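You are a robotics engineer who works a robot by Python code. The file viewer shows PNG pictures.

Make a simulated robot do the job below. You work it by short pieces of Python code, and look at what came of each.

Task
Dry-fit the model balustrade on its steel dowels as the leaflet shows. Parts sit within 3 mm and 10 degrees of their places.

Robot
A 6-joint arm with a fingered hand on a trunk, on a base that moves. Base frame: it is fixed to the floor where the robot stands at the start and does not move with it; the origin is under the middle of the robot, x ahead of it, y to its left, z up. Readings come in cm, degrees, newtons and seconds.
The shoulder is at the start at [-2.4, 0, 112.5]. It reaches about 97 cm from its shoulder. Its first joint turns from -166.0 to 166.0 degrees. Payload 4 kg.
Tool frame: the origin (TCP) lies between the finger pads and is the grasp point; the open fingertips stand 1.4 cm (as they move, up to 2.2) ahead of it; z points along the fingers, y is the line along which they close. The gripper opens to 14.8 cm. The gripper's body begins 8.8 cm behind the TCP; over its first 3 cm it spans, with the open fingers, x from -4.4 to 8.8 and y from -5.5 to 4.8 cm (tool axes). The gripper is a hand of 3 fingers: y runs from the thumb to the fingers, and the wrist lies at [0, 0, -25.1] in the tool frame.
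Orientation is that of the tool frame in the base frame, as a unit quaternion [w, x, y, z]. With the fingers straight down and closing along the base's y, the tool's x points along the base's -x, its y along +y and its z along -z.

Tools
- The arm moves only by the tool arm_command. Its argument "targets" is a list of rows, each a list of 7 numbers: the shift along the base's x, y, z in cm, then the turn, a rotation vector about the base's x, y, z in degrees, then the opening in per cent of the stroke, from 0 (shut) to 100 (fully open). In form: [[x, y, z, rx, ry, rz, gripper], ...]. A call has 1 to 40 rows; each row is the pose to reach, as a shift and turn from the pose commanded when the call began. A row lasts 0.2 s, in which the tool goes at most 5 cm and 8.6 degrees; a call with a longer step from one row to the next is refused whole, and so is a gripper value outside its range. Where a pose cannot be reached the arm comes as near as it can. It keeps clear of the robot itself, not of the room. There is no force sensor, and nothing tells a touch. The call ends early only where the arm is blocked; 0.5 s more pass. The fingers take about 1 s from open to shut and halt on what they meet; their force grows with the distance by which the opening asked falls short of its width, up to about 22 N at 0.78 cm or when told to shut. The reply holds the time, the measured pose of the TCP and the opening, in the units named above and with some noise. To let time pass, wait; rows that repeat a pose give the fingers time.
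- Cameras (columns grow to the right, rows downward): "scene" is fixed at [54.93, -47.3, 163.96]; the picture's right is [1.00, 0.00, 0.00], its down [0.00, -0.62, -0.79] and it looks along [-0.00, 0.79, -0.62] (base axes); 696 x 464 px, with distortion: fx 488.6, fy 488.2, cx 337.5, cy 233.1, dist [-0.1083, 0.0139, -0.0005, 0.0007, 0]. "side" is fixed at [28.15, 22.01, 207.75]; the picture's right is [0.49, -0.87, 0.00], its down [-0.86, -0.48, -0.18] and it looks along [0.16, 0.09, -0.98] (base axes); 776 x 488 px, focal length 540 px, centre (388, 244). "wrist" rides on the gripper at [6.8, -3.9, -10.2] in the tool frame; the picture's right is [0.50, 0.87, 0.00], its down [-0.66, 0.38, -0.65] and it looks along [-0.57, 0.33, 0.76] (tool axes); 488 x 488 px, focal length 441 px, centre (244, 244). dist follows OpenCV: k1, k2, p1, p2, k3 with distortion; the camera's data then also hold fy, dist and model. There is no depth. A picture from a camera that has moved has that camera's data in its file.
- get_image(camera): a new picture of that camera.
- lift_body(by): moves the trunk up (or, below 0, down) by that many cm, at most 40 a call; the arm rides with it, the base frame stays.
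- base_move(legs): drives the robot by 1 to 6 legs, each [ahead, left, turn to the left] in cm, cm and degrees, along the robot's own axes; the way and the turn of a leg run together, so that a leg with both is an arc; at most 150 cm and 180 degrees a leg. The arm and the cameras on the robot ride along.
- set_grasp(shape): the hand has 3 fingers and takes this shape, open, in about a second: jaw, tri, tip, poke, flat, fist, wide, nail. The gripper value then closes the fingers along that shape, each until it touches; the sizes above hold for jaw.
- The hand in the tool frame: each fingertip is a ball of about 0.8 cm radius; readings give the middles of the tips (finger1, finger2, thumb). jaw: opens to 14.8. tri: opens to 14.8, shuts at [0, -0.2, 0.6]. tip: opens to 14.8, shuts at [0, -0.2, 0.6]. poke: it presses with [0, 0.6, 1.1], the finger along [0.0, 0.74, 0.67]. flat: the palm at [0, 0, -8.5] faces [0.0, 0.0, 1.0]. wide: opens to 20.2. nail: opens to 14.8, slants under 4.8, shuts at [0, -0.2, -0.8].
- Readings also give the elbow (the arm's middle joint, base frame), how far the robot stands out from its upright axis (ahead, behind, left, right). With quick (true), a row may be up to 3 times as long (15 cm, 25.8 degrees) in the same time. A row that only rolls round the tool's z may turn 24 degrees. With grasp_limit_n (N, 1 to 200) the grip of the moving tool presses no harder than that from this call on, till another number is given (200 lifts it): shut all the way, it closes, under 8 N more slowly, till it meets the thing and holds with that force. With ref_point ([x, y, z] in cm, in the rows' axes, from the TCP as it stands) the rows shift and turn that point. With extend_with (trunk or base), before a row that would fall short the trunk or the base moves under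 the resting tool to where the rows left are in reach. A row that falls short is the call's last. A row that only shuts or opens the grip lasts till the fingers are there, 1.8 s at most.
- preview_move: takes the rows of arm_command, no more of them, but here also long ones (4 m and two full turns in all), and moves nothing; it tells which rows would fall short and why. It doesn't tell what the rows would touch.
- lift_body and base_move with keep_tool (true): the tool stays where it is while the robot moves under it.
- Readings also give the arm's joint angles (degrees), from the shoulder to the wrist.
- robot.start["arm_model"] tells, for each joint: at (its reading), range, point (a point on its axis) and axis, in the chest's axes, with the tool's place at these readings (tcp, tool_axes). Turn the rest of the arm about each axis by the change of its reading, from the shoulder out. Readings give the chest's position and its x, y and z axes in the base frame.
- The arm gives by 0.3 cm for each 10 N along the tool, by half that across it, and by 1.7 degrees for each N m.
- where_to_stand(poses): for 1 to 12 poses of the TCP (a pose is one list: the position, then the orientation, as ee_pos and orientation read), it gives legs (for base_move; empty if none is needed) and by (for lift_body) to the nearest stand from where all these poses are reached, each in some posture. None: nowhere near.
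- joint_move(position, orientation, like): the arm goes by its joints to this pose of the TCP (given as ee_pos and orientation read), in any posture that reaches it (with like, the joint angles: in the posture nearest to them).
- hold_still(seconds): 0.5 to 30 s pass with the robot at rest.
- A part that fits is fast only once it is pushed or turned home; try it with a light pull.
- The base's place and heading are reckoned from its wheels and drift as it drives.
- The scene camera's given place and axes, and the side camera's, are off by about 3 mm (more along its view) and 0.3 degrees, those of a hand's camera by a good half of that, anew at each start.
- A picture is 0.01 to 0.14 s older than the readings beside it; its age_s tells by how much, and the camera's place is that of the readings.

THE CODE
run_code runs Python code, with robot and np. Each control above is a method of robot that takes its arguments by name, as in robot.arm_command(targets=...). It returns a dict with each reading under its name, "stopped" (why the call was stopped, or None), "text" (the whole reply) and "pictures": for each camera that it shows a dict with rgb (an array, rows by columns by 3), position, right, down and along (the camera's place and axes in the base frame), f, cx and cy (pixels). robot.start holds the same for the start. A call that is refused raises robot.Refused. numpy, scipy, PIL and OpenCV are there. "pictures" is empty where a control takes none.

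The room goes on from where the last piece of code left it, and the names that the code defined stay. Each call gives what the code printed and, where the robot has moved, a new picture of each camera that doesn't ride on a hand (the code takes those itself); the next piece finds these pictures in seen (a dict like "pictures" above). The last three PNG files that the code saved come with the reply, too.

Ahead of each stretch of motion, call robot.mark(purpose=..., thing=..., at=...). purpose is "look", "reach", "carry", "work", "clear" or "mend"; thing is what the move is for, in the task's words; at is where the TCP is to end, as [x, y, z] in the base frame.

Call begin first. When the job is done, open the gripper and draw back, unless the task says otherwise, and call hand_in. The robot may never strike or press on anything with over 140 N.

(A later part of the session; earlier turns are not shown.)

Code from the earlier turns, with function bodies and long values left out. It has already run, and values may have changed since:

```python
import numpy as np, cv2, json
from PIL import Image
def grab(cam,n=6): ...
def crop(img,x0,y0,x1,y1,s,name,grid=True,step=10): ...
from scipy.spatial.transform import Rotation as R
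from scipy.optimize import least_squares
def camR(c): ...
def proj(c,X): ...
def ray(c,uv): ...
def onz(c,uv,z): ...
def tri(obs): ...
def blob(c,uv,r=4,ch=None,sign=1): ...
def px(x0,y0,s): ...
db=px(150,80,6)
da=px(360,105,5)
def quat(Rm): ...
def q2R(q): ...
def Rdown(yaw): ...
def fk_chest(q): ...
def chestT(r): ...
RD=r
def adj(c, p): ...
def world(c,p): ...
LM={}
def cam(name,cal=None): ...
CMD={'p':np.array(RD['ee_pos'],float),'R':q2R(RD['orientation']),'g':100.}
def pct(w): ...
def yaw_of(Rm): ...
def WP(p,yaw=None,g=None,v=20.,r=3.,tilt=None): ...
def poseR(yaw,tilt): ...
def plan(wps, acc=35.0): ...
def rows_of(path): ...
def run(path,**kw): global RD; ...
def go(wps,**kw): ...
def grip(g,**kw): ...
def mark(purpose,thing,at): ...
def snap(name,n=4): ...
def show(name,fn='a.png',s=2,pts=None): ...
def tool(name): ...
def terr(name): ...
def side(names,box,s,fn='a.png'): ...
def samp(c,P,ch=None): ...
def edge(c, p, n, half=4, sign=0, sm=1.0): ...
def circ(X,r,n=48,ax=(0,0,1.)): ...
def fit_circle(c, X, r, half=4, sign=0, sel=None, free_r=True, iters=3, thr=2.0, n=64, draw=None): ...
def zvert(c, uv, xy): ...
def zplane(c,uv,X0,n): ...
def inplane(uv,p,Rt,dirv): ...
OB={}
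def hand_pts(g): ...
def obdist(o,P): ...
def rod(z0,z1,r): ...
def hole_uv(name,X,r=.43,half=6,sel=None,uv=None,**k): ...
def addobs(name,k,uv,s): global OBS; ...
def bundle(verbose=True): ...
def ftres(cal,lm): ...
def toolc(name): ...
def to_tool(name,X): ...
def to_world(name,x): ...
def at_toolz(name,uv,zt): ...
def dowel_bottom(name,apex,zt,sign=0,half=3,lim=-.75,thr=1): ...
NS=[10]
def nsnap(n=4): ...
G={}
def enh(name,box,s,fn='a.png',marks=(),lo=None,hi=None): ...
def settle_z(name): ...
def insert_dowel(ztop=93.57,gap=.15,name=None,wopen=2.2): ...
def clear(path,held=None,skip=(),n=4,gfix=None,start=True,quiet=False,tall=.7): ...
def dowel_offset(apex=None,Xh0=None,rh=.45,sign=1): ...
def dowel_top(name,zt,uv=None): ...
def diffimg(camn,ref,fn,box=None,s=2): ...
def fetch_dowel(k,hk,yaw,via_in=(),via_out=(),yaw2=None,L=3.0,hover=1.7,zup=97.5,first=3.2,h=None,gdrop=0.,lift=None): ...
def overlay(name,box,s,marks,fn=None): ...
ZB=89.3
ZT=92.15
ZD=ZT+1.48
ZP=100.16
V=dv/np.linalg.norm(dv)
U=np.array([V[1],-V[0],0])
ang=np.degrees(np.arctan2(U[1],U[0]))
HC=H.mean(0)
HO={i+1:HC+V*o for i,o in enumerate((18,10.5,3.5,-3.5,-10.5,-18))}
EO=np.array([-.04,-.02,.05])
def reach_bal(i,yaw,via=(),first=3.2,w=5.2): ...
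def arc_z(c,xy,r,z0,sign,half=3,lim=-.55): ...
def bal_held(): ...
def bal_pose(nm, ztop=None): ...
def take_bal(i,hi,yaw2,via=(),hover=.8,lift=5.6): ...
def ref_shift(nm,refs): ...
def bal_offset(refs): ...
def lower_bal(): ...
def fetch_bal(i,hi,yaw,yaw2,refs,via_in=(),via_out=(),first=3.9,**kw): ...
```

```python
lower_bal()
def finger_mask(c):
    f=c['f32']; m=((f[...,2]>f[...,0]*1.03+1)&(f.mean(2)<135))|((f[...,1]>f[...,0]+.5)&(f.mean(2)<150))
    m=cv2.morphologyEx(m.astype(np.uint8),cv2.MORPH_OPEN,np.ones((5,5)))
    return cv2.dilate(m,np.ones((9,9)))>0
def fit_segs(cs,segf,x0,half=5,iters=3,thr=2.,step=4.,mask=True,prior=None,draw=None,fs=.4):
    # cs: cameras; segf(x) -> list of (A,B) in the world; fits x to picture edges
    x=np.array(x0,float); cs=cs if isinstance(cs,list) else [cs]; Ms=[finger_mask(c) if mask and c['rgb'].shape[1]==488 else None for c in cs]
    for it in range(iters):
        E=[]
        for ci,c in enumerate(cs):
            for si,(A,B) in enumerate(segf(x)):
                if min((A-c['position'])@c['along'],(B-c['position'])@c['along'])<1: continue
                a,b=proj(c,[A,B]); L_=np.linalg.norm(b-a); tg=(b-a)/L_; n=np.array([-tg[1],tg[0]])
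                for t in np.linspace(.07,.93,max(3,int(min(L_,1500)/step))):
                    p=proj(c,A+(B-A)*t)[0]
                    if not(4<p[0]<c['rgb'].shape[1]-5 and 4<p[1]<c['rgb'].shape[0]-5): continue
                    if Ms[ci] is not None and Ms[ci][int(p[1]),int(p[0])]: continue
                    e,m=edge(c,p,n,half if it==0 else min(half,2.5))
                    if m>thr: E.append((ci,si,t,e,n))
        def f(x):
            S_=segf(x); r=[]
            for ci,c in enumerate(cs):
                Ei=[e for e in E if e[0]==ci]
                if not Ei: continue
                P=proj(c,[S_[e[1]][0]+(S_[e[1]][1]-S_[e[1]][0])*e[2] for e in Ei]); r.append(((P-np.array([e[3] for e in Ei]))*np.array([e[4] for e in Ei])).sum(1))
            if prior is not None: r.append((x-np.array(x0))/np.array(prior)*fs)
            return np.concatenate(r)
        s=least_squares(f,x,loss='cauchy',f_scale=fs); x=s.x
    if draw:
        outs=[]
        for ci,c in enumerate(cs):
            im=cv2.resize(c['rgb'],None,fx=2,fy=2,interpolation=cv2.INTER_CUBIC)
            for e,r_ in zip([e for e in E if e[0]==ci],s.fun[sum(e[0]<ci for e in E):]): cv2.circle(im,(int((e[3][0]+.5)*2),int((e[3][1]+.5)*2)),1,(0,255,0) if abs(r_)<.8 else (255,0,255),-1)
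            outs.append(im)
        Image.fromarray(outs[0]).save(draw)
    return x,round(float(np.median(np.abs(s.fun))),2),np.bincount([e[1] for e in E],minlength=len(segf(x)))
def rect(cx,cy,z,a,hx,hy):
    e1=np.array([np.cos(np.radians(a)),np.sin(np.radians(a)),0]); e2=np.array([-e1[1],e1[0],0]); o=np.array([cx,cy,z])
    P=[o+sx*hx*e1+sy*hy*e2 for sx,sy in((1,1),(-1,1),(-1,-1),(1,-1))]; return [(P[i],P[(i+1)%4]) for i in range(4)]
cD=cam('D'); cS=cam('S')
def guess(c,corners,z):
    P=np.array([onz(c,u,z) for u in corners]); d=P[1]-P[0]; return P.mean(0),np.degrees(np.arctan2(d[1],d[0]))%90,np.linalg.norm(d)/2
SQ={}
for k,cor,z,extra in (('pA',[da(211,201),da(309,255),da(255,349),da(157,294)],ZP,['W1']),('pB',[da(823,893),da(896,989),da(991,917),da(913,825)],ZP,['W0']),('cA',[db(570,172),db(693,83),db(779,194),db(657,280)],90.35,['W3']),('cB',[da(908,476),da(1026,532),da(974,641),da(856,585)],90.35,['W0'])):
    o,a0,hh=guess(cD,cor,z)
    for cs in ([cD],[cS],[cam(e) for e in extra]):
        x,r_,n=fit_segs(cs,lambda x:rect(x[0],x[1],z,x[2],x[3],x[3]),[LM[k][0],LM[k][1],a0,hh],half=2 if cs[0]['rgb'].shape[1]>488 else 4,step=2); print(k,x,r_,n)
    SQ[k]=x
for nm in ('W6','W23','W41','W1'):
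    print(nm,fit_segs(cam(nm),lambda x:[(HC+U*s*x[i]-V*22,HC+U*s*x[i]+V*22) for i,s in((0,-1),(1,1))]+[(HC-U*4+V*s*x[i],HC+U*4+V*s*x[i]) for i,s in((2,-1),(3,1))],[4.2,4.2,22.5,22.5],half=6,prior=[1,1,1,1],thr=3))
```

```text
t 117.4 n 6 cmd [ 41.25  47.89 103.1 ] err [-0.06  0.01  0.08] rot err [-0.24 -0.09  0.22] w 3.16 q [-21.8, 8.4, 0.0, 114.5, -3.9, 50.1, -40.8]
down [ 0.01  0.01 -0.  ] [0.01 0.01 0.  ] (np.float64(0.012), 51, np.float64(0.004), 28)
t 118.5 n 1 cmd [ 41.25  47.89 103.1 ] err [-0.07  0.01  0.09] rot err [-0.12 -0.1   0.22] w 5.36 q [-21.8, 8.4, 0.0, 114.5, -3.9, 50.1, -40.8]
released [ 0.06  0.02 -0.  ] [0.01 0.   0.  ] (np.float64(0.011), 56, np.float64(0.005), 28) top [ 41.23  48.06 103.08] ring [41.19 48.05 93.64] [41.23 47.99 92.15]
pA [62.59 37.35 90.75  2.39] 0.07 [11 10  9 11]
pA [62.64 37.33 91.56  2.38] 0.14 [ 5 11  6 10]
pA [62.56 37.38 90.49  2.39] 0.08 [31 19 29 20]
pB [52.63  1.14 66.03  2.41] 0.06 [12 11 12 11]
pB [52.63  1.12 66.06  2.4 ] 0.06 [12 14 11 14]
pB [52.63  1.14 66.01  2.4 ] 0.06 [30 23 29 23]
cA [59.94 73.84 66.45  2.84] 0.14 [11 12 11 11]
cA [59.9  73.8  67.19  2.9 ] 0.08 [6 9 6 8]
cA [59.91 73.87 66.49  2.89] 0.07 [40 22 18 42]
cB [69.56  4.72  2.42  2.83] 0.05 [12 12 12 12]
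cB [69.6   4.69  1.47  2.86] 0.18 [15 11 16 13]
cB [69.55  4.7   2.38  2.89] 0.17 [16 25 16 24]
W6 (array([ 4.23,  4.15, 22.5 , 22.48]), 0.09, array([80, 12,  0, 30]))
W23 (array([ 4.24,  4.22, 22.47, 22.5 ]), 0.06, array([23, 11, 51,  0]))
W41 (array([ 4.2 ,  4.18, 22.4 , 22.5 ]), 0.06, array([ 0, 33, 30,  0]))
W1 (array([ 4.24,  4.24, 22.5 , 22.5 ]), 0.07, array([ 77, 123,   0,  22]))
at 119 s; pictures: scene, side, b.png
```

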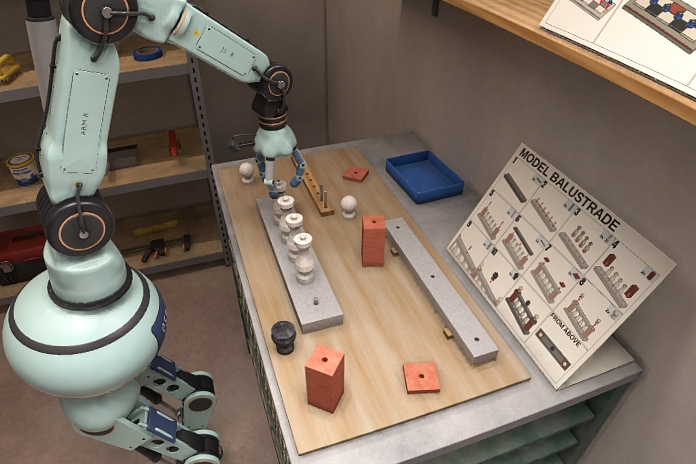

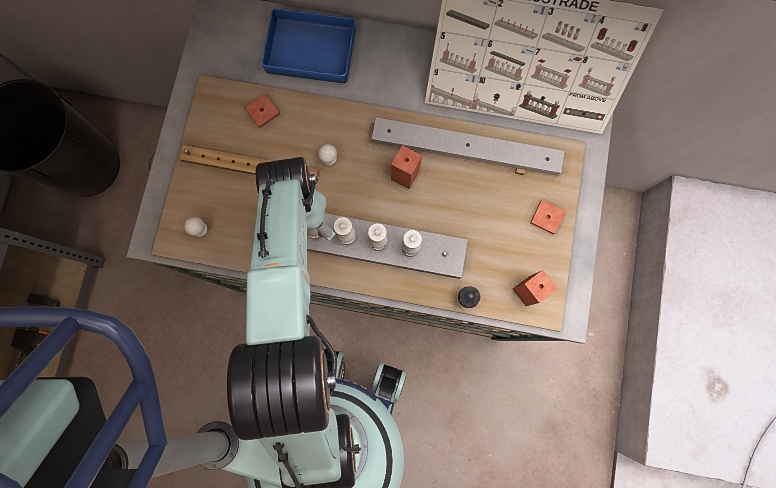

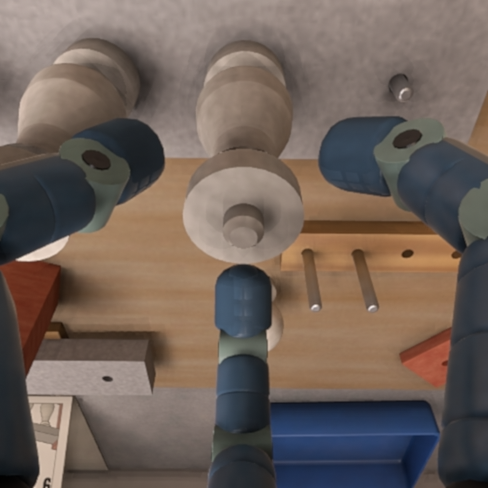

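```python
def box_edges(c,o,Rm,hx,hy,h):
    # o: centre of the top face, Rm: axes (z up); edges that the camera sees
    Vv={(sx,sy,k):o+Rm@np.array([sx*hx,sy*hy,-h*k]) for sx in(1,-1) for sy in(1,-1) for k in(0,1)}
    cp=Rm.T@(c['position']-o); vis={('x',1):cp[0]>hx+.1,('x',-1):cp[0]<-hx-.1,('y',1):cp[1]>hy+.1,('y',-1):cp[1]<-hy-.1}
    S_=[]
    for s in(1,-1):
        S_+=[((s,1,0),(s,-1,0)),((1,s,0),(-1,s,0))]
        if vis[('x',s)]: S_.append(((s,1,1),(s,-1,1)))
        if vis[('y',s)]: S_.append(((1,s,1),(-1,s,1)))
    if h>2:
        for sx in(1,-1):
            for sy in(1,-1):
                if vis[('x',sx)] or vis[('y',sy)]: S_.append(((sx,sy,0),(sx,sy,1)))
    return S_,Vv
def boxR(x): return R.from_rotvec(np.radians([x[4],x[5],0])).as_matrix()@R.from_euler('z',x[3],degrees=True).as_matrix()
def fit_box(nm,o,a,hx,hy,h,prior=(1,1,.03,5,2,2),half=6,draw=None,tilt=(0,0),cs=None):
    c=cam(nm); x0=np.r_[o,a,tilt]; keys,_=box_edges(c,x0[:3],boxR(x0),hx,hy,h)
    def segf(x):
        _,Vv=box_edges(c,x[:3],boxR(x),hx,hy,h); return [(Vv[a_],Vv[b_]) for a_,b_ in keys]
    return fit_segs(c,segf,x0,half=half,prior=prior,draw=draw,step=3,thr=2.5)
HP=ZP-ZB
for k in('pA','pB'): OB[k]=('box',SQ[k][:2].copy(),SQ[k][2],2.4,2.4,ZP)
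def over_pier(k,yaw,via=(),first=3.9):
    g=np.array([SQ[k][0],SQ[k][1],ZP-.6])-EO-Rdown(yaw)@[0,.1,0]
    path=plan([WP(CMD['p']+[0,0,first],v=12,r=2)]+list(via)+[WP(g+[0,0,6.],yaw=yaw,g=pct(7.4),r=2.),WP(g+[0,0,3.6],v=9)])
    if clear(path,n=5,tall=.5)<0: raise RuntimeError('path')
    mark('reach','pier',g); run(path); a=nsnap(); settle_z(a); G['g']=g; G['ov']=a
    x,r_,n=fit_box(a,[SQ[k][0],SQ[k][1],ZP],SQ[k][2],2.4,2.4,HP,draw='a.png'); print(x,r_,n,to_tool(a,x[:3])); G['x']=x
    o=hole_uv(a,np.r_[x[:2],ZP],half=5); print('hole',o[1:])
over_pier('pB',-24,via=[WP([49,17,107.5],r=6)])
```

```text
clear: hand-balS2 0.6@0, hand-balS3 0.9@0, hand-baltS2 1.8@1, hand-pB 1.9@16, hand-baltS3 2.0@0
t 122.1 n 16 cmd [ 52.63   1.07 103.11] err [ 0.05 -0.05  0.  ] rot err [ 0.22 -0.05  0.23] w 7.35 q [42.1, 21.8, 0.0, 95.7, 6.3, 56.9, -97.4]
[ 52.79   1.24 100.11  66.08   0.02   0.04] 0.12 [40 48 26 40 41 29 35 22 38] [-0.03  0.12  3.02]
hole (array([ 52.77,   1.24, 100.16]), np.float64(0.464624663668321), np.float64(0.0039019479518836117), 64)
at 122 s; pictures: scene, side, a.png
```

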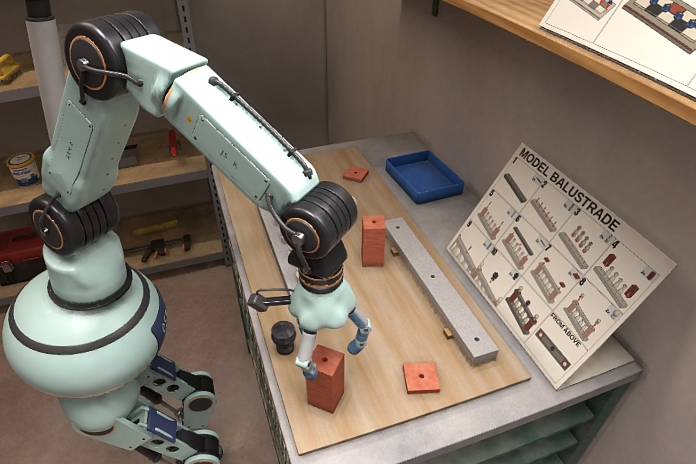

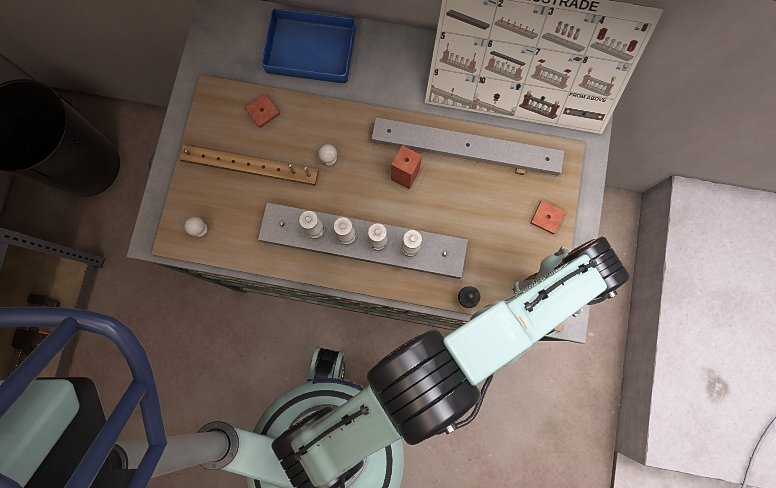

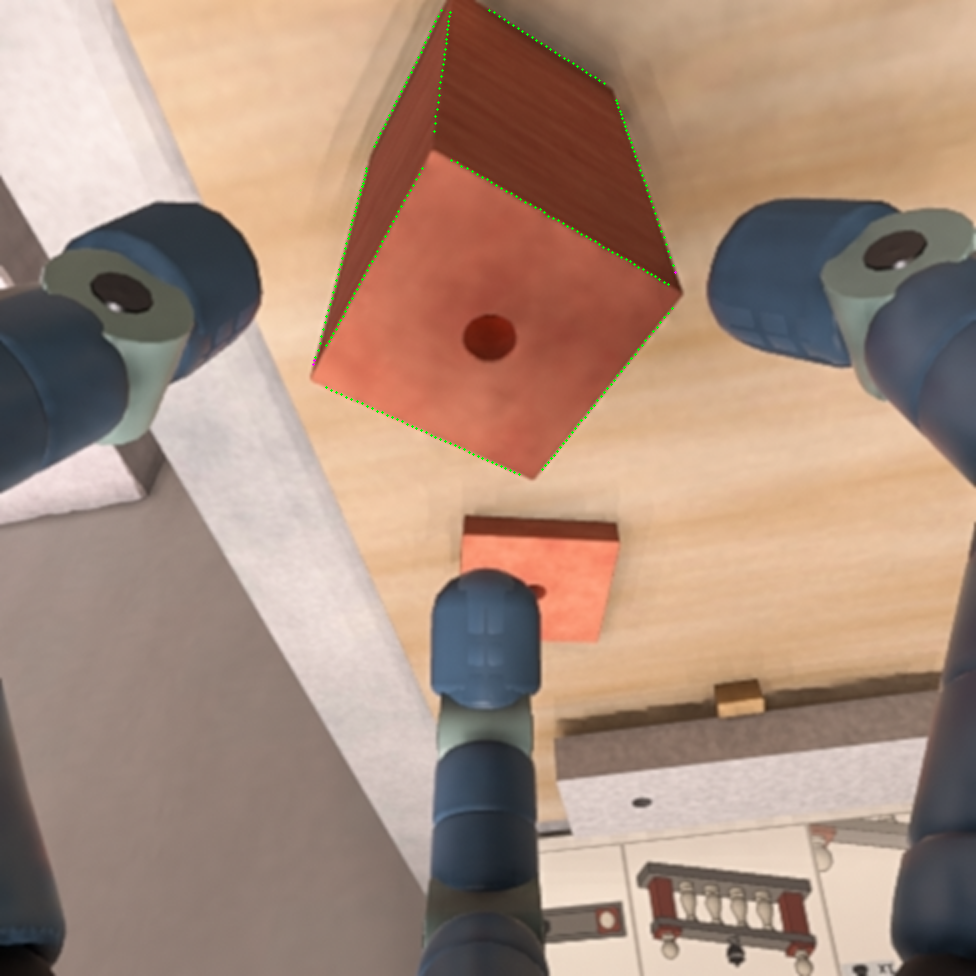

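```python
def inhand_box(nm,t0,a_rel,hx,hy,h,prior=(.5,.5,.05,4,3,3),half=6,draw=None):
    p,Rt=toolc(nm); x,r_,n=fit_box(nm,p+Rt@t0,yaw_of(Rt)+a_rel,hx,hy,h,prior=prior,half=half,draw=draw)
    top=x[:3]; bot=top-boxR(x)[:,2]*h
    return dict(t=to_tool(nm,top),b=to_tool(nm,bot),a=x[3]-yaw_of(Rt),x=x,top=top,bot=bot,q=(r_,n))
def pr(tag,d): print(tag,'top',d['t'],'bot',d['b'],'a_rel',round(d['a'],2),'tilt',d['x'][4:],d['q'])
def grip_pier():
    a=G['ov']; dxy=(G['x'][:3]-to_world(a,[-.05,.1,0]))[:2]; g=G['g']
    if np.linalg.norm(dxy)>.6: raise RuntimeError('off')
    go([WP(g+np.r_[dxy,2.],v=7,r=.3),WP(g+np.r_[dxy,0],v=4)])
    zt=CMD['p'][2]+EO[2]-ZP; a=nsnap(); settle_z(a); d0=inhand_box(a,[-.05,.1,zt],0,2.4,2.4,HP); pr('before',d0)
    if np.linalg.norm(d0['t'][:2]-[0,.1])>.35: show(a,'a.png',pts={}); raise RuntimeError('off')
    grip(0,grasp_limit_n=20); a=nsnap(); settle_z(a); d1=inhand_box(a,d0['t'],d0['a'],2.4,2.4,HP,draw='a.png'); pr('gripped',d1); print(RD['fingertips']); G['ih']=d1; G['zb']=zt+HP
grip_pier()
```

```text
t 123.4 n 5 cmd [52.62  1.1  99.51] err [-0.08 -0.04  0.04] rot err [ 0.22 -0.05  0.23] w 7.35 q [41.7, 24.3, 0.0, 98.2, 6.6, 52.0, -97.6]
before top [-0.1   0.09 -0.55] bot [-0.08  0.06 10.31] a_rel -0.13 tilt [-0.04  0.01] (0.21, array([32, 44, 58, 45, 35, 34, 52, 49, 36]))
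t 125.5 n 1 cmd [52.62  1.1  99.51] err [-0.1  -0.06  0.02] rot err [ 0.11 -0.02  0.23] w 4.71 q [41.7, 24.3, 0.0, 98.2, 6.6, 52.0, -97.6]
gripped top [-0.11  0.3  -0.6 ] bot [-0.09  0.1  10.26] a_rel -0.14 tilt [-0.85  0.38] (0.12, array([22, 43, 57, 35, 35, 34, 19, 22, 37]))
[[2.81, 1.4, 0.55], [-2.97, 1.51, 0.5], [0.03, -2.57, 0.47]]
at 126 s; pictures: scene, side, a.png
```

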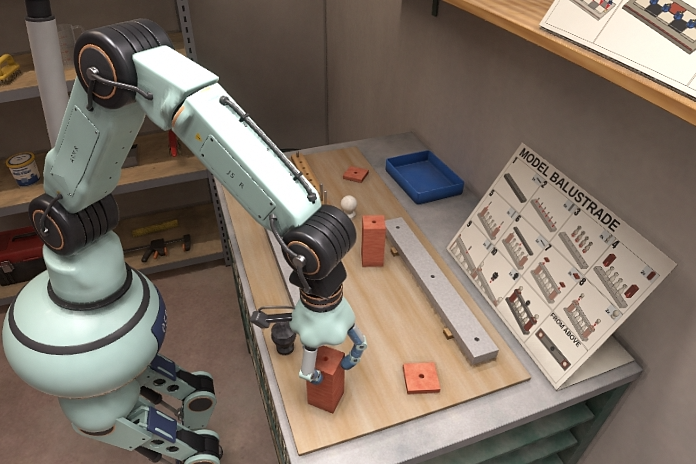

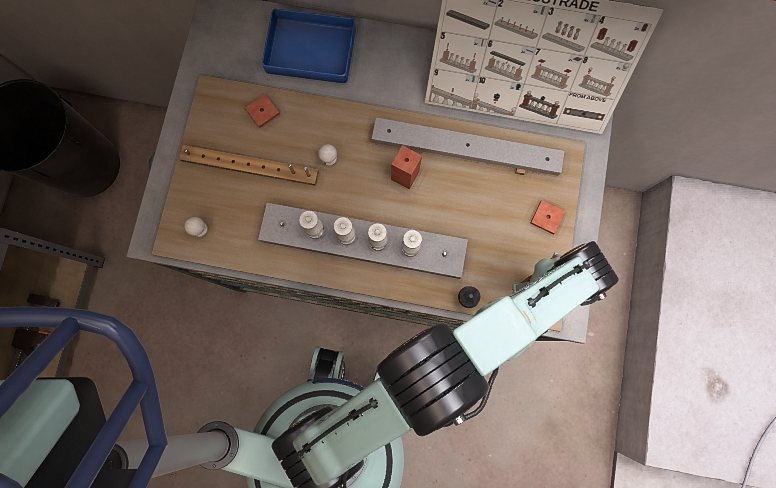

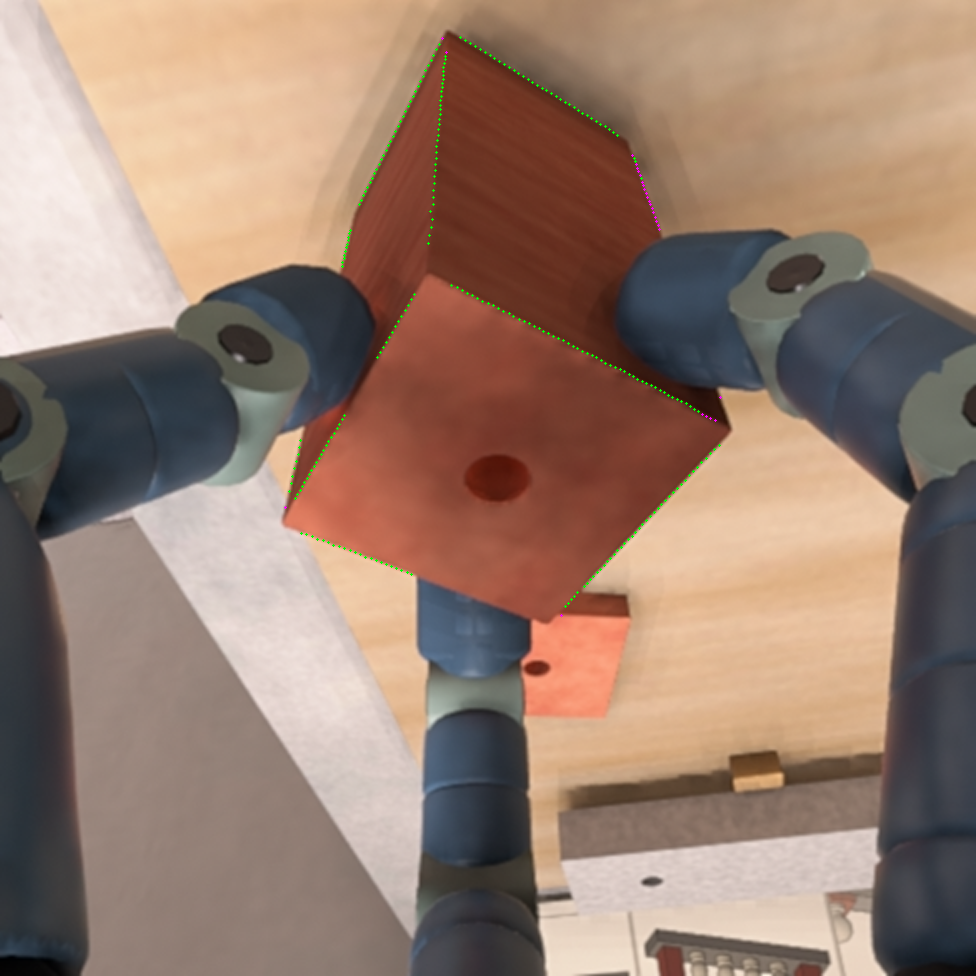

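```python
def pier_held(): return np.array([[x,y,z,.3] for z in np.linspace(-.3,10.0,7) for x in(-2.1,0,2.1) for y in(-2.1,0,2.1)])
def base_shift(nm,rings=(),draw=None,half=5):
    c=cam(nm)
    x,r_,n=fit_segs(c,lambda x:[s for s in rect(HC[0]+x[0],HC[1]+x[1],ZT,ang,4.2,22.5)],[0,0],half=half,prior=[.5,.5],thr=3,draw=draw); print('base edges',x,r_,n)
    return x
def carry_pier(k,hi,yaw2,via=(),hover=.8):
    d=G['ih']; del OB[k]; G['hi']=hi; yaw2=yaw2-d['a']
    off=Rdown(yaw2)@np.r_[d['b'][:2],0]; q=np.array([HO[hi][0]-off[0],HO[hi][1]-off[1],ZD+hover+G['zb']])-EO
    path=plan([WP(CMD['p']+[0,0,1.],v=4,r=.1),WP(CMD['p']+[0,0,6.],v=10,r=2.)]+list(via)+[WP(q+[0,0,1.3],yaw=yaw2,v=14,r=1.5),WP(q,v=5)],acc=20)
    if clear(path,pier_held(),skip=['board'],gfix=pct(5.2))<0: raise RuntimeError('path')
    mark('carry','pier',[q[0],q[1],ZT+G['zb']]); run(path)
    nm=G['hov']=nsnap(6); settle_z(nm); d=inhand_box(nm,d['t'],d['a'],2.4,2.4,HP,draw='a.png'); pr('hover',d); G['ih']=d
    G['sh']=base_shift(nm,draw='b.png')
carry_pier('pB',6,ang,via=[WP([54,11,105.9],yaw=0,v=14,r=4)])
```

```text
clear: held-e6 0.7@15, held-base 2.2@15, held-urn 3.1@11, held-balS5 3.3@15
t 129.0 n 15 cmd [ 50.34  20.88 104.64] err [ 0.07 -0.    0.05] rot err [-0.21 -0.15  0.08] w 4.62 q [18.9, 9.0, 0.0, 110.6, 2.9, 53.0, -115.3]
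hover top [-0.12  0.45 -0.55] bot [-0.1   0.22 10.31] a_rel -0.06 tilt [-1.42 -0.5 ] (0.1, array([22, 44, 56, 38, 35, 34, 19, 22, 38]))
base edges [-0.02 -0.  ] 0.05 [ 0 49 28  7]
at 129 s; pictures: scene, side, a.png, b.png
```

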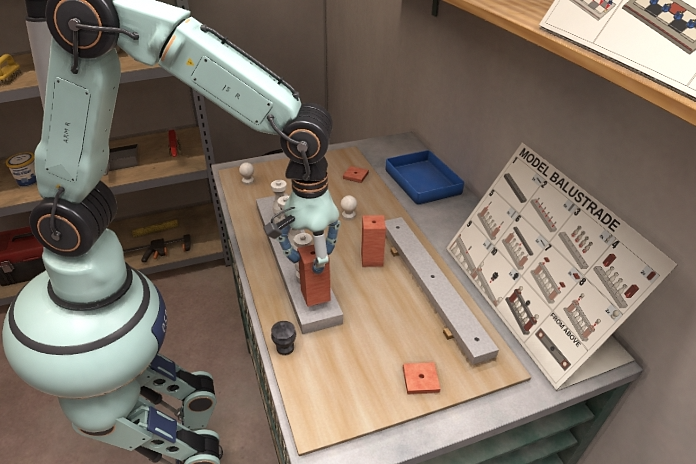

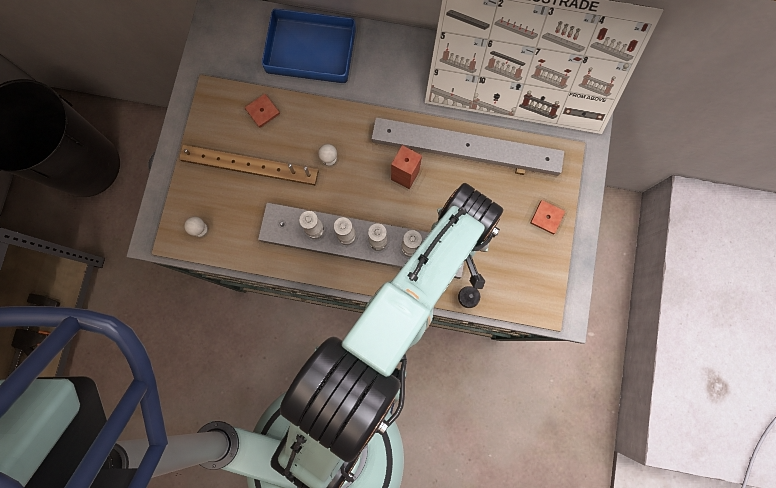

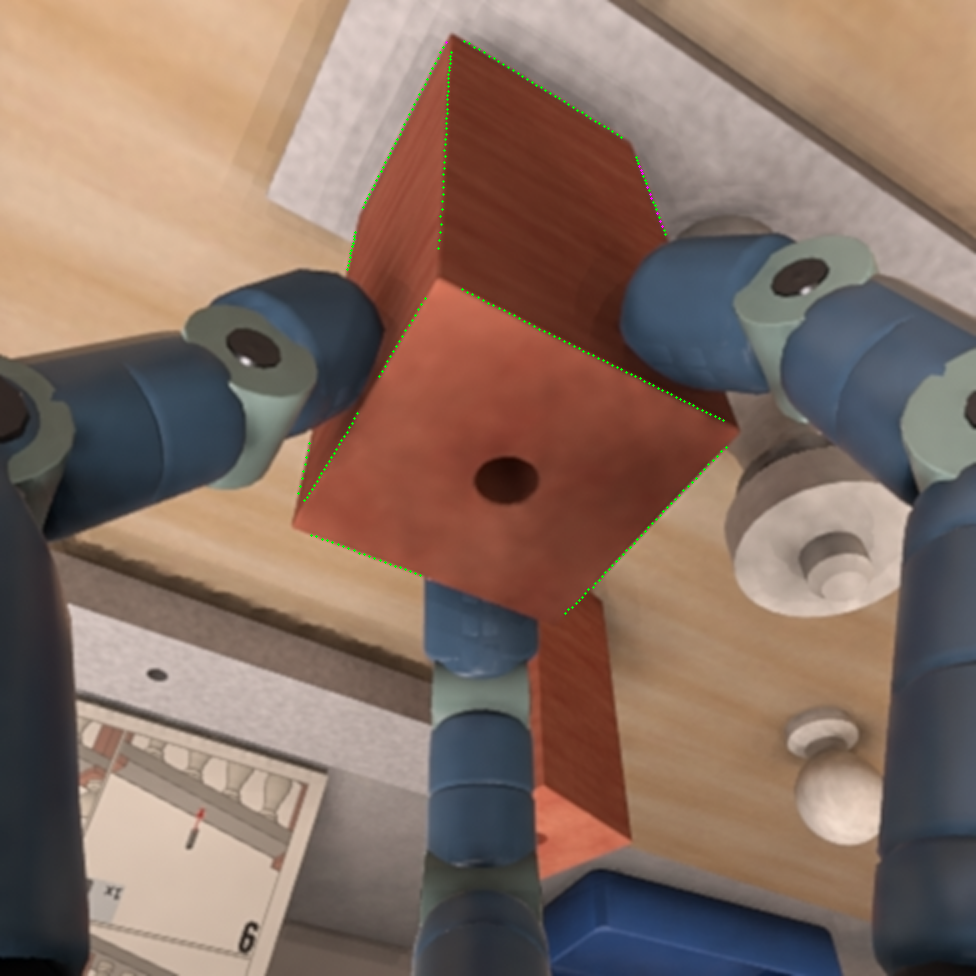

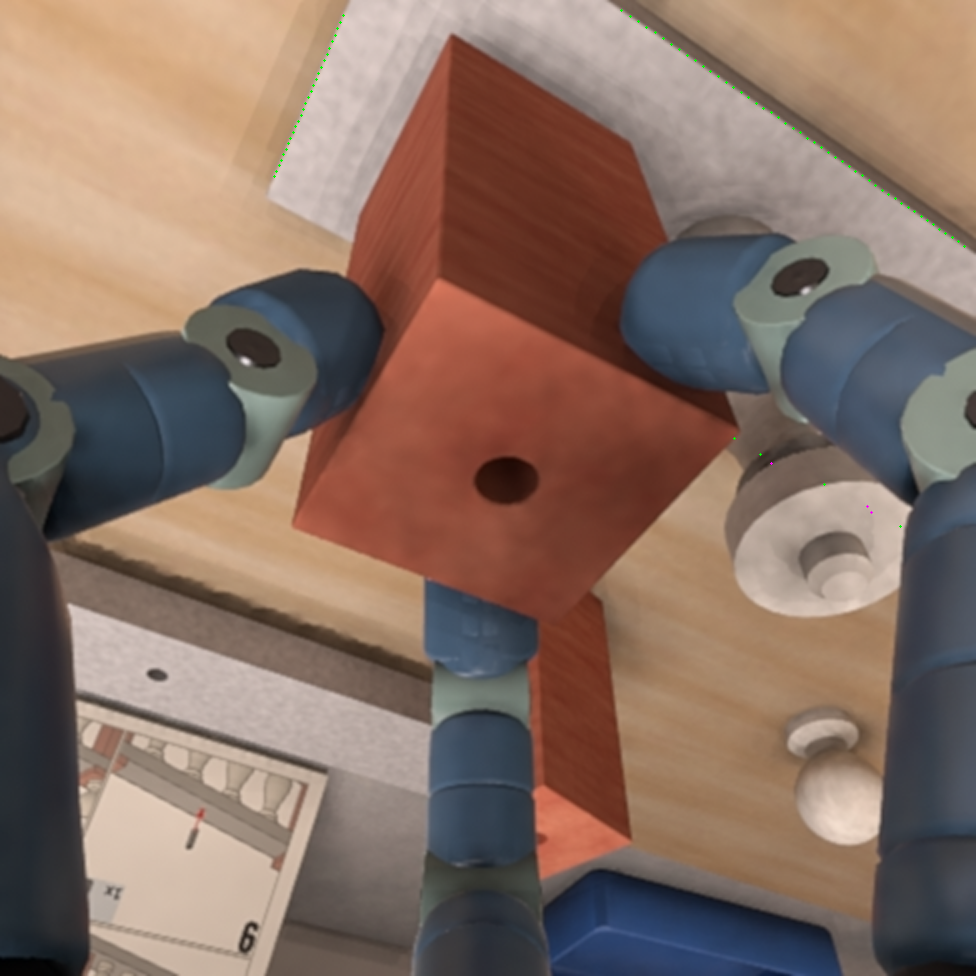

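```python
def corrected(B,Rp,Bstar,Rstar):
    dR=Rstar@Rp.T; Rn=dR@CMD['R']; p=np.array(Bstar)+dR@(CMD['p']-B)
    y=yaw_of(Rn); y+=360*round((CMD['yaw']-y)/360); tl=np.degrees(R.from_matrix(Rn@Rdown(y).T).as_rotvec()[:2]); return p,y,tl
def sqR(a,target):
    return R.from_euler('z',target+90*round((a-target)/90),degrees=True).as_matrix()
def lower_pier():
    d=G['ih']; hi=G['hi']; tg=HO[hi]+np.r_[G['sh'],0]; print('foot off',(tg-d['bot'])[:2],'foot z',d['bot'][2])
    p,y,tl=corrected(d['bot'],boxR(d['x']),tg+[0,0,.03],sqR(d['x'][3],ang)); print(p,y,tl)
    go([WP(p+[0,0,1.72],yaw=y,tilt=tl,v=1.8,r=.1),WP(p,v=2)])
    a=nsnap(); settle_z(a); d1=inhand_box(a,d['t'],d['a'],2.4,2.4,HP,draw='a.png'); pr('down',d1)
    if np.linalg.norm(d1['t']-d['t'])>.25 or np.abs(d1['x'][4:]).max()>2: raise RuntimeError('rode up')
    mark('clear','pier',CMD['p']+[0,0,4.5]); grip(pct(7.2)); r=nsnap(); settle_z(r); d2=inhand_box(r,d1['t'],d1['a'],2.4,2.4,HP,draw='a.png'); pr('released',d2)
    sh=base_shift(r); print('foot vs dowel',d2['bot']-HO[hi]-np.r_[sh,0],'heading',(d2['x'][3]-ang+45)%90-45)
    G['rel']=r; OB['balP%d'%hi]=('box',HO[hi][:2].copy(),ang,2.4,2.4,ZT+HP); del OB['e%d'%hi]
    PT[hi]=d2['top']-np.r_[sh,0]; print('top',PT[hi])
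PT={}
lower_pier()
```

```text
foot off [-0.07 -0.11] foot z 94.3672190593709
[ 50.36  20.52 102.44] 18.52525768232502 [1.42 0.5 ]
t 130.9 n 7 cmd [ 50.36  20.52 102.44] err [ 0.03 -0.06  0.21] rot err [-0.08 -0.16  0.12] w 4.59 q [20.1, 11.3, 0.0, 111.5, 5.0, 50.7, -117.5]
down top [-0.12  0.45 -0.56] bot [-0.07  0.26 10.3 ] a_rel -0.05 tilt [0.31 0.26] (0.1, array([23, 44, 56, 38, 35, 34, 19, 22, 38]))
t 132.0 n 1 cmd [ 50.36  20.52 102.44] err [-0.08 -0.05 -0.03] rot err [-0.08 -0.16  0.12] w 7.34 q [20.1, 11.4, 0.0, 111.5, 5.1, 50.6, -117.6]
released top [-0.13  0.53 -0.64] bot [-0.08  0.26 10.22] a_rel -0.13 tilt [-0.1   0.17] (0.19, array([25, 44, 56, 45, 35, 34, 53, 52, 39]))
base edges [-0.06 -0.03] 0.12 [ 0 34 35 18]
foot vs dowel [-0.04  0.08  0.09] heading -0.13674113132702814
top [ 50.34  21.08 103.1 ]
at 132 s; pictures: scene, side, a.png
```

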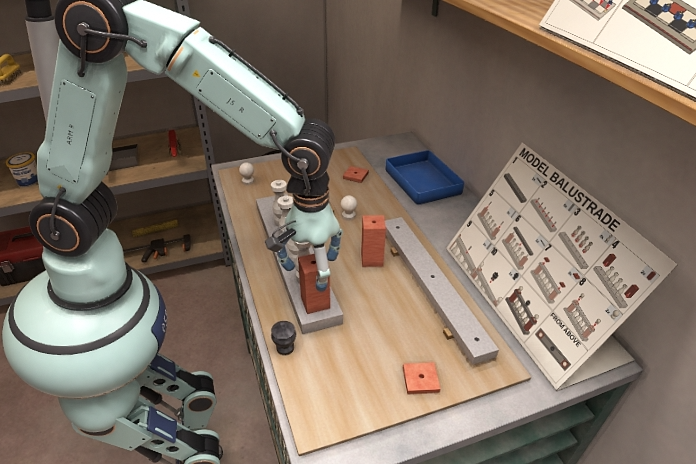

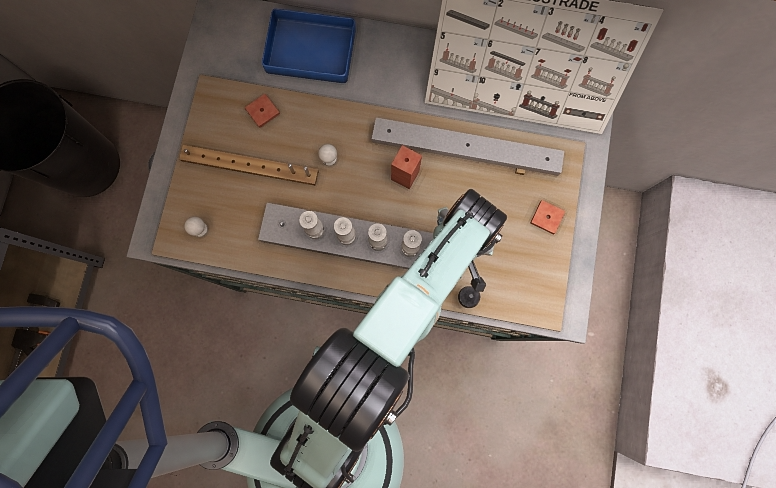

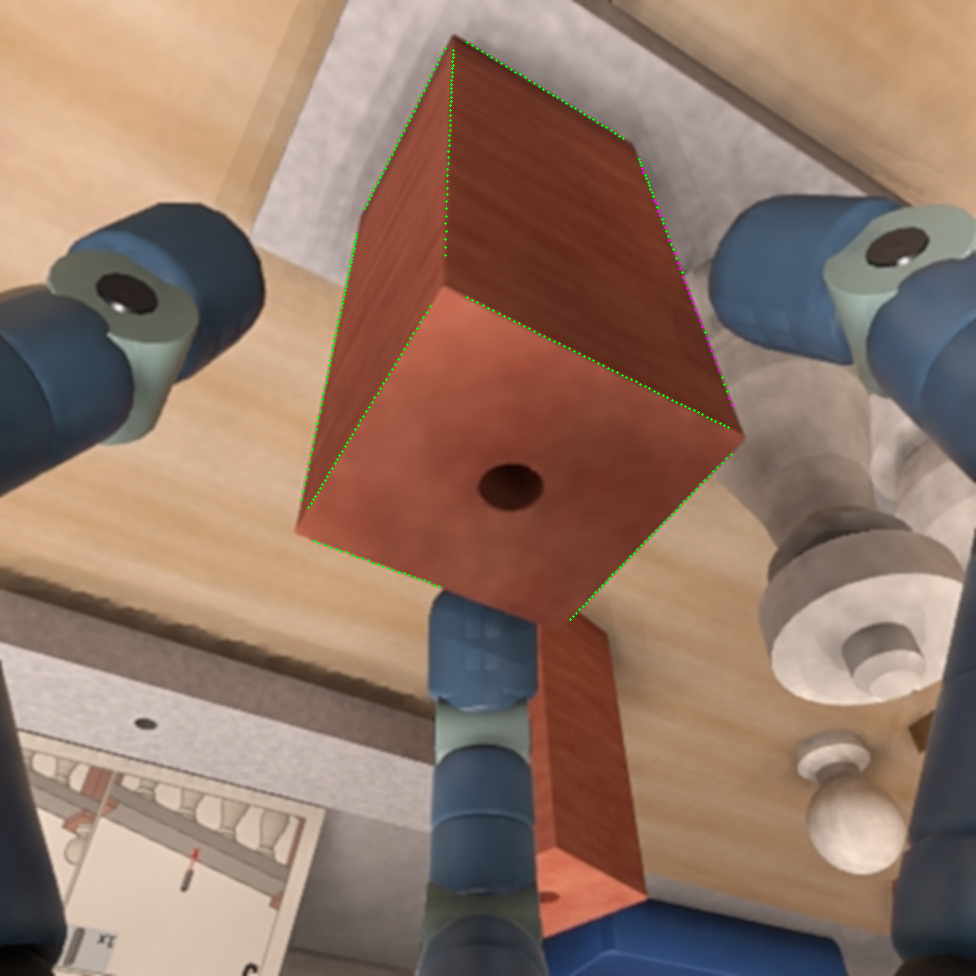

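```python
def over_pier(k,yaw,via=(),first=3.9):
    g=np.array([SQ[k][0],SQ[k][1],ZP-.6])-EO-Rdown(yaw)@[0,.1,0]
    path=plan([WP(CMD['p']+[0,0,first],v=12,r=2)]+list(via)+[WP(g+[0,0,6.],yaw=yaw,g=pct(7.4),r=2.,tilt=(0,0)),WP(g+[0,0,3.6],v=9)])
    if clear(path,n=5,tall=.5)<0: raise RuntimeError('path')
    mark('reach','pier',g); run(path); a=nsnap(); settle_z(a); G['g']=g; G['ov']=a
    x,r_,n=fit_box(a,[SQ[k][0],SQ[k][1],ZP],SQ[k][2],2.4,2.4,HP,draw='a.png'); print(x,r_,n,to_tool(a,x[:3])); G['x']=x
    if r_>.3 or n[:4].min()<15: raise RuntimeError('not there')
SQ['pA'][2]=.6
over_pier('pA',.6,first=5.2,via=[WP([57,28,107.5],r=4)])
grip_pier()
carry_pier('pA',1,ang-90,via=[WP([53,50,106.2],yaw=-40,v=16,r=5)])
```

```text
clear: hand-balP6 0.4@0, hand-pA 1.9@10, hand-baltS5 3.1@4, hand-balS5 3.3@4, hand-balS4 6.6@6
Traceback (most recent call last):
  File "code58", line 10, in <module>
    over_pier('pA',.6,first=5.2,via=[WP([57,28,107.5],r=4)])
    ~~~~~~~~~^^^^^^^^^^^^^^^^^^^^^^^^^^^^^^^^^^^^^^^^^^^^^^^
  File "code58", line 5, in over_pier
    if clear(path,n=5,tall=.5)<0: raise RuntimeError('path')
                                  ^^^^^^^^^^^^^^^^^^^^^^^^^^
RuntimeError: path
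at 132 s; pictures: none, as the robot has not moved
```

```python
def over_pier(k,yaw,via=(),first=3.9):
    g=np.array([SQ[k][0],SQ[k][1],ZP-.6])-EO-Rdown(yaw)@[0,.1,0]
    path=plan([WP(CMD['p']+[0,0,first],v=12,r=2)]+list(via)+[WP(g+[0,0,6.],yaw=yaw,g=pct(7.4),r=2.,tilt=(0,0)),WP(g+[0,0,3.6],v=9)])
    if clear(path,n=5,tall=.3)<0: raise RuntimeError('path')
    mark('reach','pier',g); run(path); a=nsnap(); settle_z(a); G['g']=g; G['ov']=a
    x,r_,n=fit_box(a,[SQ[k][0],SQ[k][1],ZP],SQ[k][2],2.4,2.4,HP,draw='a.png'); print(x,r_,n,to_tool(a,x[:3])); G['x']=x
    if r_>.3 or n[:4].min()<15: raise RuntimeError('not there')
over_pier('pA',.6,first=5.2,via=[WP([57,28,107.5],r=4)])
grip_pier()
carry_pier('pA',1,ang-90,via=[WP([53,50,106.2],yaw=-40,v=16,r=5)])
```

```text
clear: hand-balP6 0.4@0, hand-pA 1.9@10, hand-baltS5 3.1@4, hand-balS5 3.3@4, hand-balS4 6.6@6
t 134.4 n 10 cmd [ 62.6   37.3  103.11] err [-0.13  0.03 -0.06] rot err [-0.23 -0.12  0.09] w 7.38 q [0.4, 28.9, 0.0, 80.2, -0.3, 63.2, -76.7]
[ 62.65  37.44 100.14   0.52  -0.01   0.3 ] 0.15 [41 39 48 43 27 29 37 35 23] [-0.14 -0.    3.03]
t 135.6 n 5 cmd [62.69 37.18 99.51] err [-0.15  0.13  0.1 ] rot err [-0.11 -0.23  0.09] w 7.38 q [0.6, 31.2, 0.0, 82.4, -0.2, 58.6, -76.9]
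before top [-0.03  0.11 -0.53] bot [ 0.03  0.15 10.33] a_rel -0.11 tilt [-0.04  0.16] (0.17, array([31, 45, 58, 44, 35, 34, 51, 49, 37]))
t 137.5 n 1 cmd [62.69 37.18 99.51] err [-0.14  0.08  0.08] rot err [-0.11 -0.23  0.09] w 4.63 q [0.6, 31.2, 0.0, 82.5, -0.3, 58.6, -76.9]
gripped top [-0.01  0.19 -0.63] bot [ 0.05  0.2  10.23] a_rel 0.25 tilt [-0.24  0.12] (0.14, array([23,  0, 58, 14, 36, 34, 14, 21, 20]))
[[2.98, 1.46, 0.5], [-2.9, 1.48, 0.41], [-0.02, -2.64, 0.5]]
clear: held-balS2 0.6@15, held-e1 0.7@19, hand-balS2 1.9@14, held-baltS2 1.9@15
Traceback (most recent call last):
  File "code59", line 11, in <module>
    carry_pier('pA',1,ang-90,via=[WP([53,50,106.2],yaw=-40,v=16,r=5)])
    ~~~~~~~~~~^^^^^^^^^^^^^^^^^^^^^^^^^^^^^^^^^^^^^^^^^^^^^^^^^^^^^^^^
  File "code56", line 11, in carry_pier
    if clear(path,pier_held(),skip=['board'],gfix=pct(5.2))<0: raise RuntimeError('path')
                                                               ^^^^^^^^^^^^^^^^^^^^^^^^^^
RuntimeError: path
at 138 s; pictures: scene, side, a.png
```

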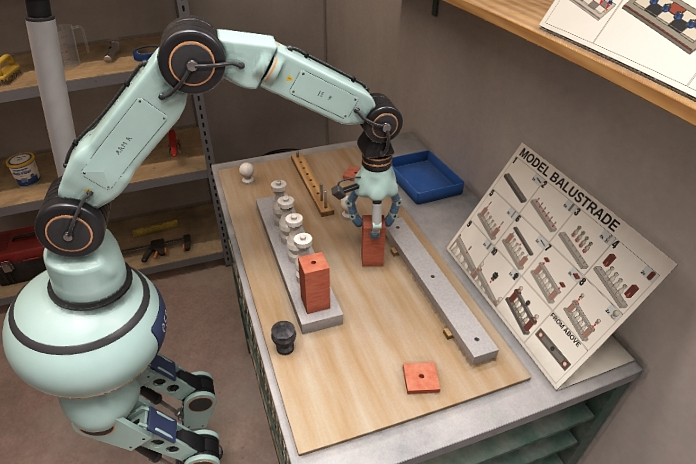

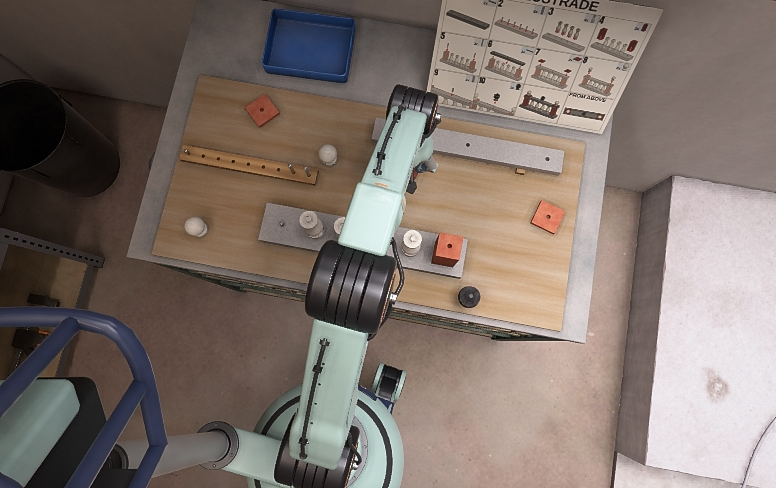

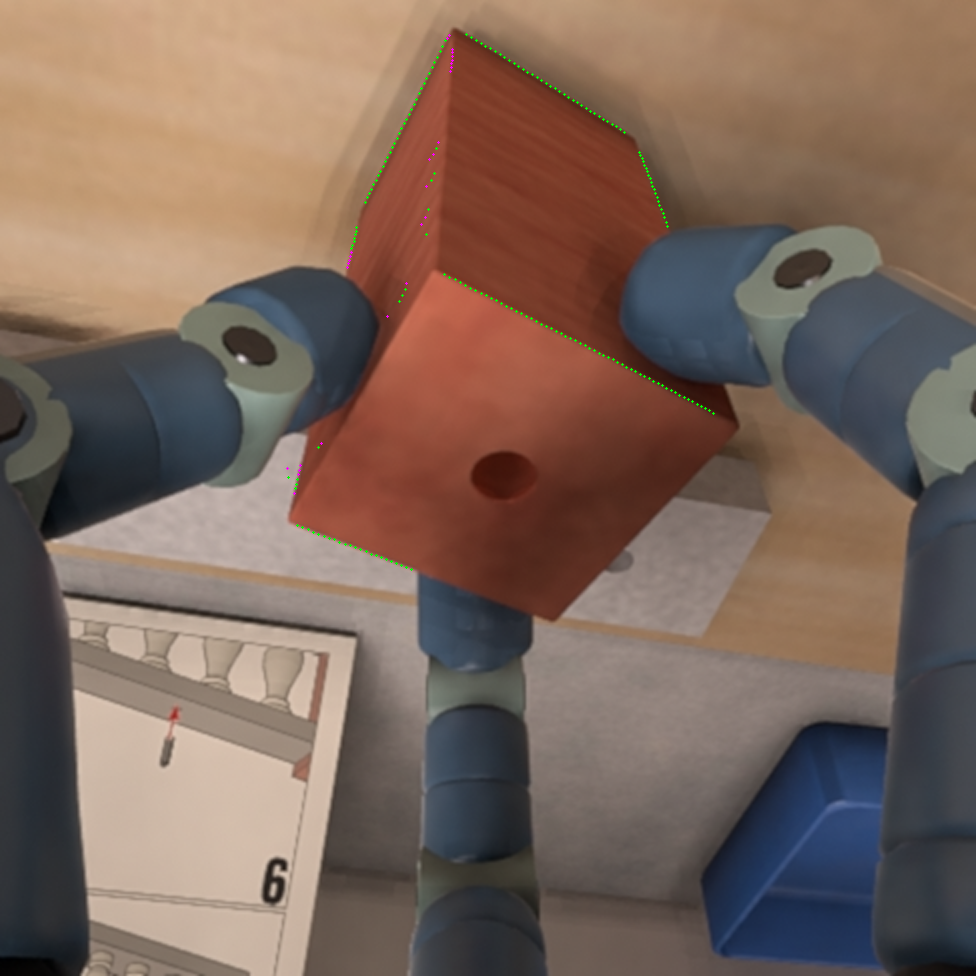

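```python
a='W%d'%(NS[0]-1); d=inhand_box(a,[0,.35,-.58],0,2.4,2.4,HP,draw='c.png'); pr('refit',d); G['ih']=d
def carry_pier(k,hi,yaw2,via=(),hover=.8,lift=6.):
    d=G['ih']; OB.pop(k,None); G['hi']=hi; yaw2=yaw2-d['a']
    off=Rdown(yaw2)@np.r_[d['b'][:2]+[0,.1],0]; q=np.array([HO[hi][0]-off[0],HO[hi][1]-off[1],ZD+hover+G['zb']])-EO
    path=plan([WP(CMD['p']+[0,0,1.],v=4,r=.1),WP(CMD['p']+[0,0,lift],v=10,r=2.)]+list(via)+[WP(q+[0,0,1.3],yaw=yaw2,v=14,r=1.5),WP(q,v=5)],acc=20)
    if clear(path,pier_held(),skip=['board'],gfix=pct(5.2),n=6)<0: raise RuntimeError('path')
    mark('carry','pier',[q[0],q[1],ZT+G['zb']]); run(path)
    nm=G['hov']=nsnap(6); settle_z(nm); d=inhand_box(nm,d['t']+[0,.1,0],d['a'],2.4,2.4,HP,draw='a.png',half=8); pr('hover',d); G['ih']=d
    G['sh']=base_shift(nm,draw='b.png')
carry_pier('pA',1,ang-90,via=[WP([46.5,57.5,107.5],yaw=-62,v=16,r=5)],lift=7.6)
```

```text
refit top [-0.03  0.36 -0.6 ] bot [ 0.04  0.2  10.26] a_rel -0.23 tilt [-1.08  0.15] (0.22, array([22, 45, 57, 38, 35, 34, 19, 21, 39]))
clear: held-e1 0.7@21, held-d9 1.7@14, hand-balS2 1.9@21, held-base 2.2@21, held-d8 2.4@15, hand-baltS2 2.7@21
t 142.1 n 21 cmd [ 38.6   54.98 104.64] err [-0.04 -0.07  0.03] rot err [0.08 0.51 0.16] w 4.54 q [-31.5, 11.1, 0.0, 108.5, -4.5, 54.3, 29.1]
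hover top [-0.02  0.49 -0.54] bot [ 0.03  0.33 10.32] a_rel 0.34 tilt [0.01 1.31] (0.14, array([23, 45, 57, 39, 35, 34, 20, 22, 38]))
base edges [-0.12 -0.06] 0.12 [16 58  4 30]
at 142 s; pictures: scene, side, c.png, a.png, b.png
```

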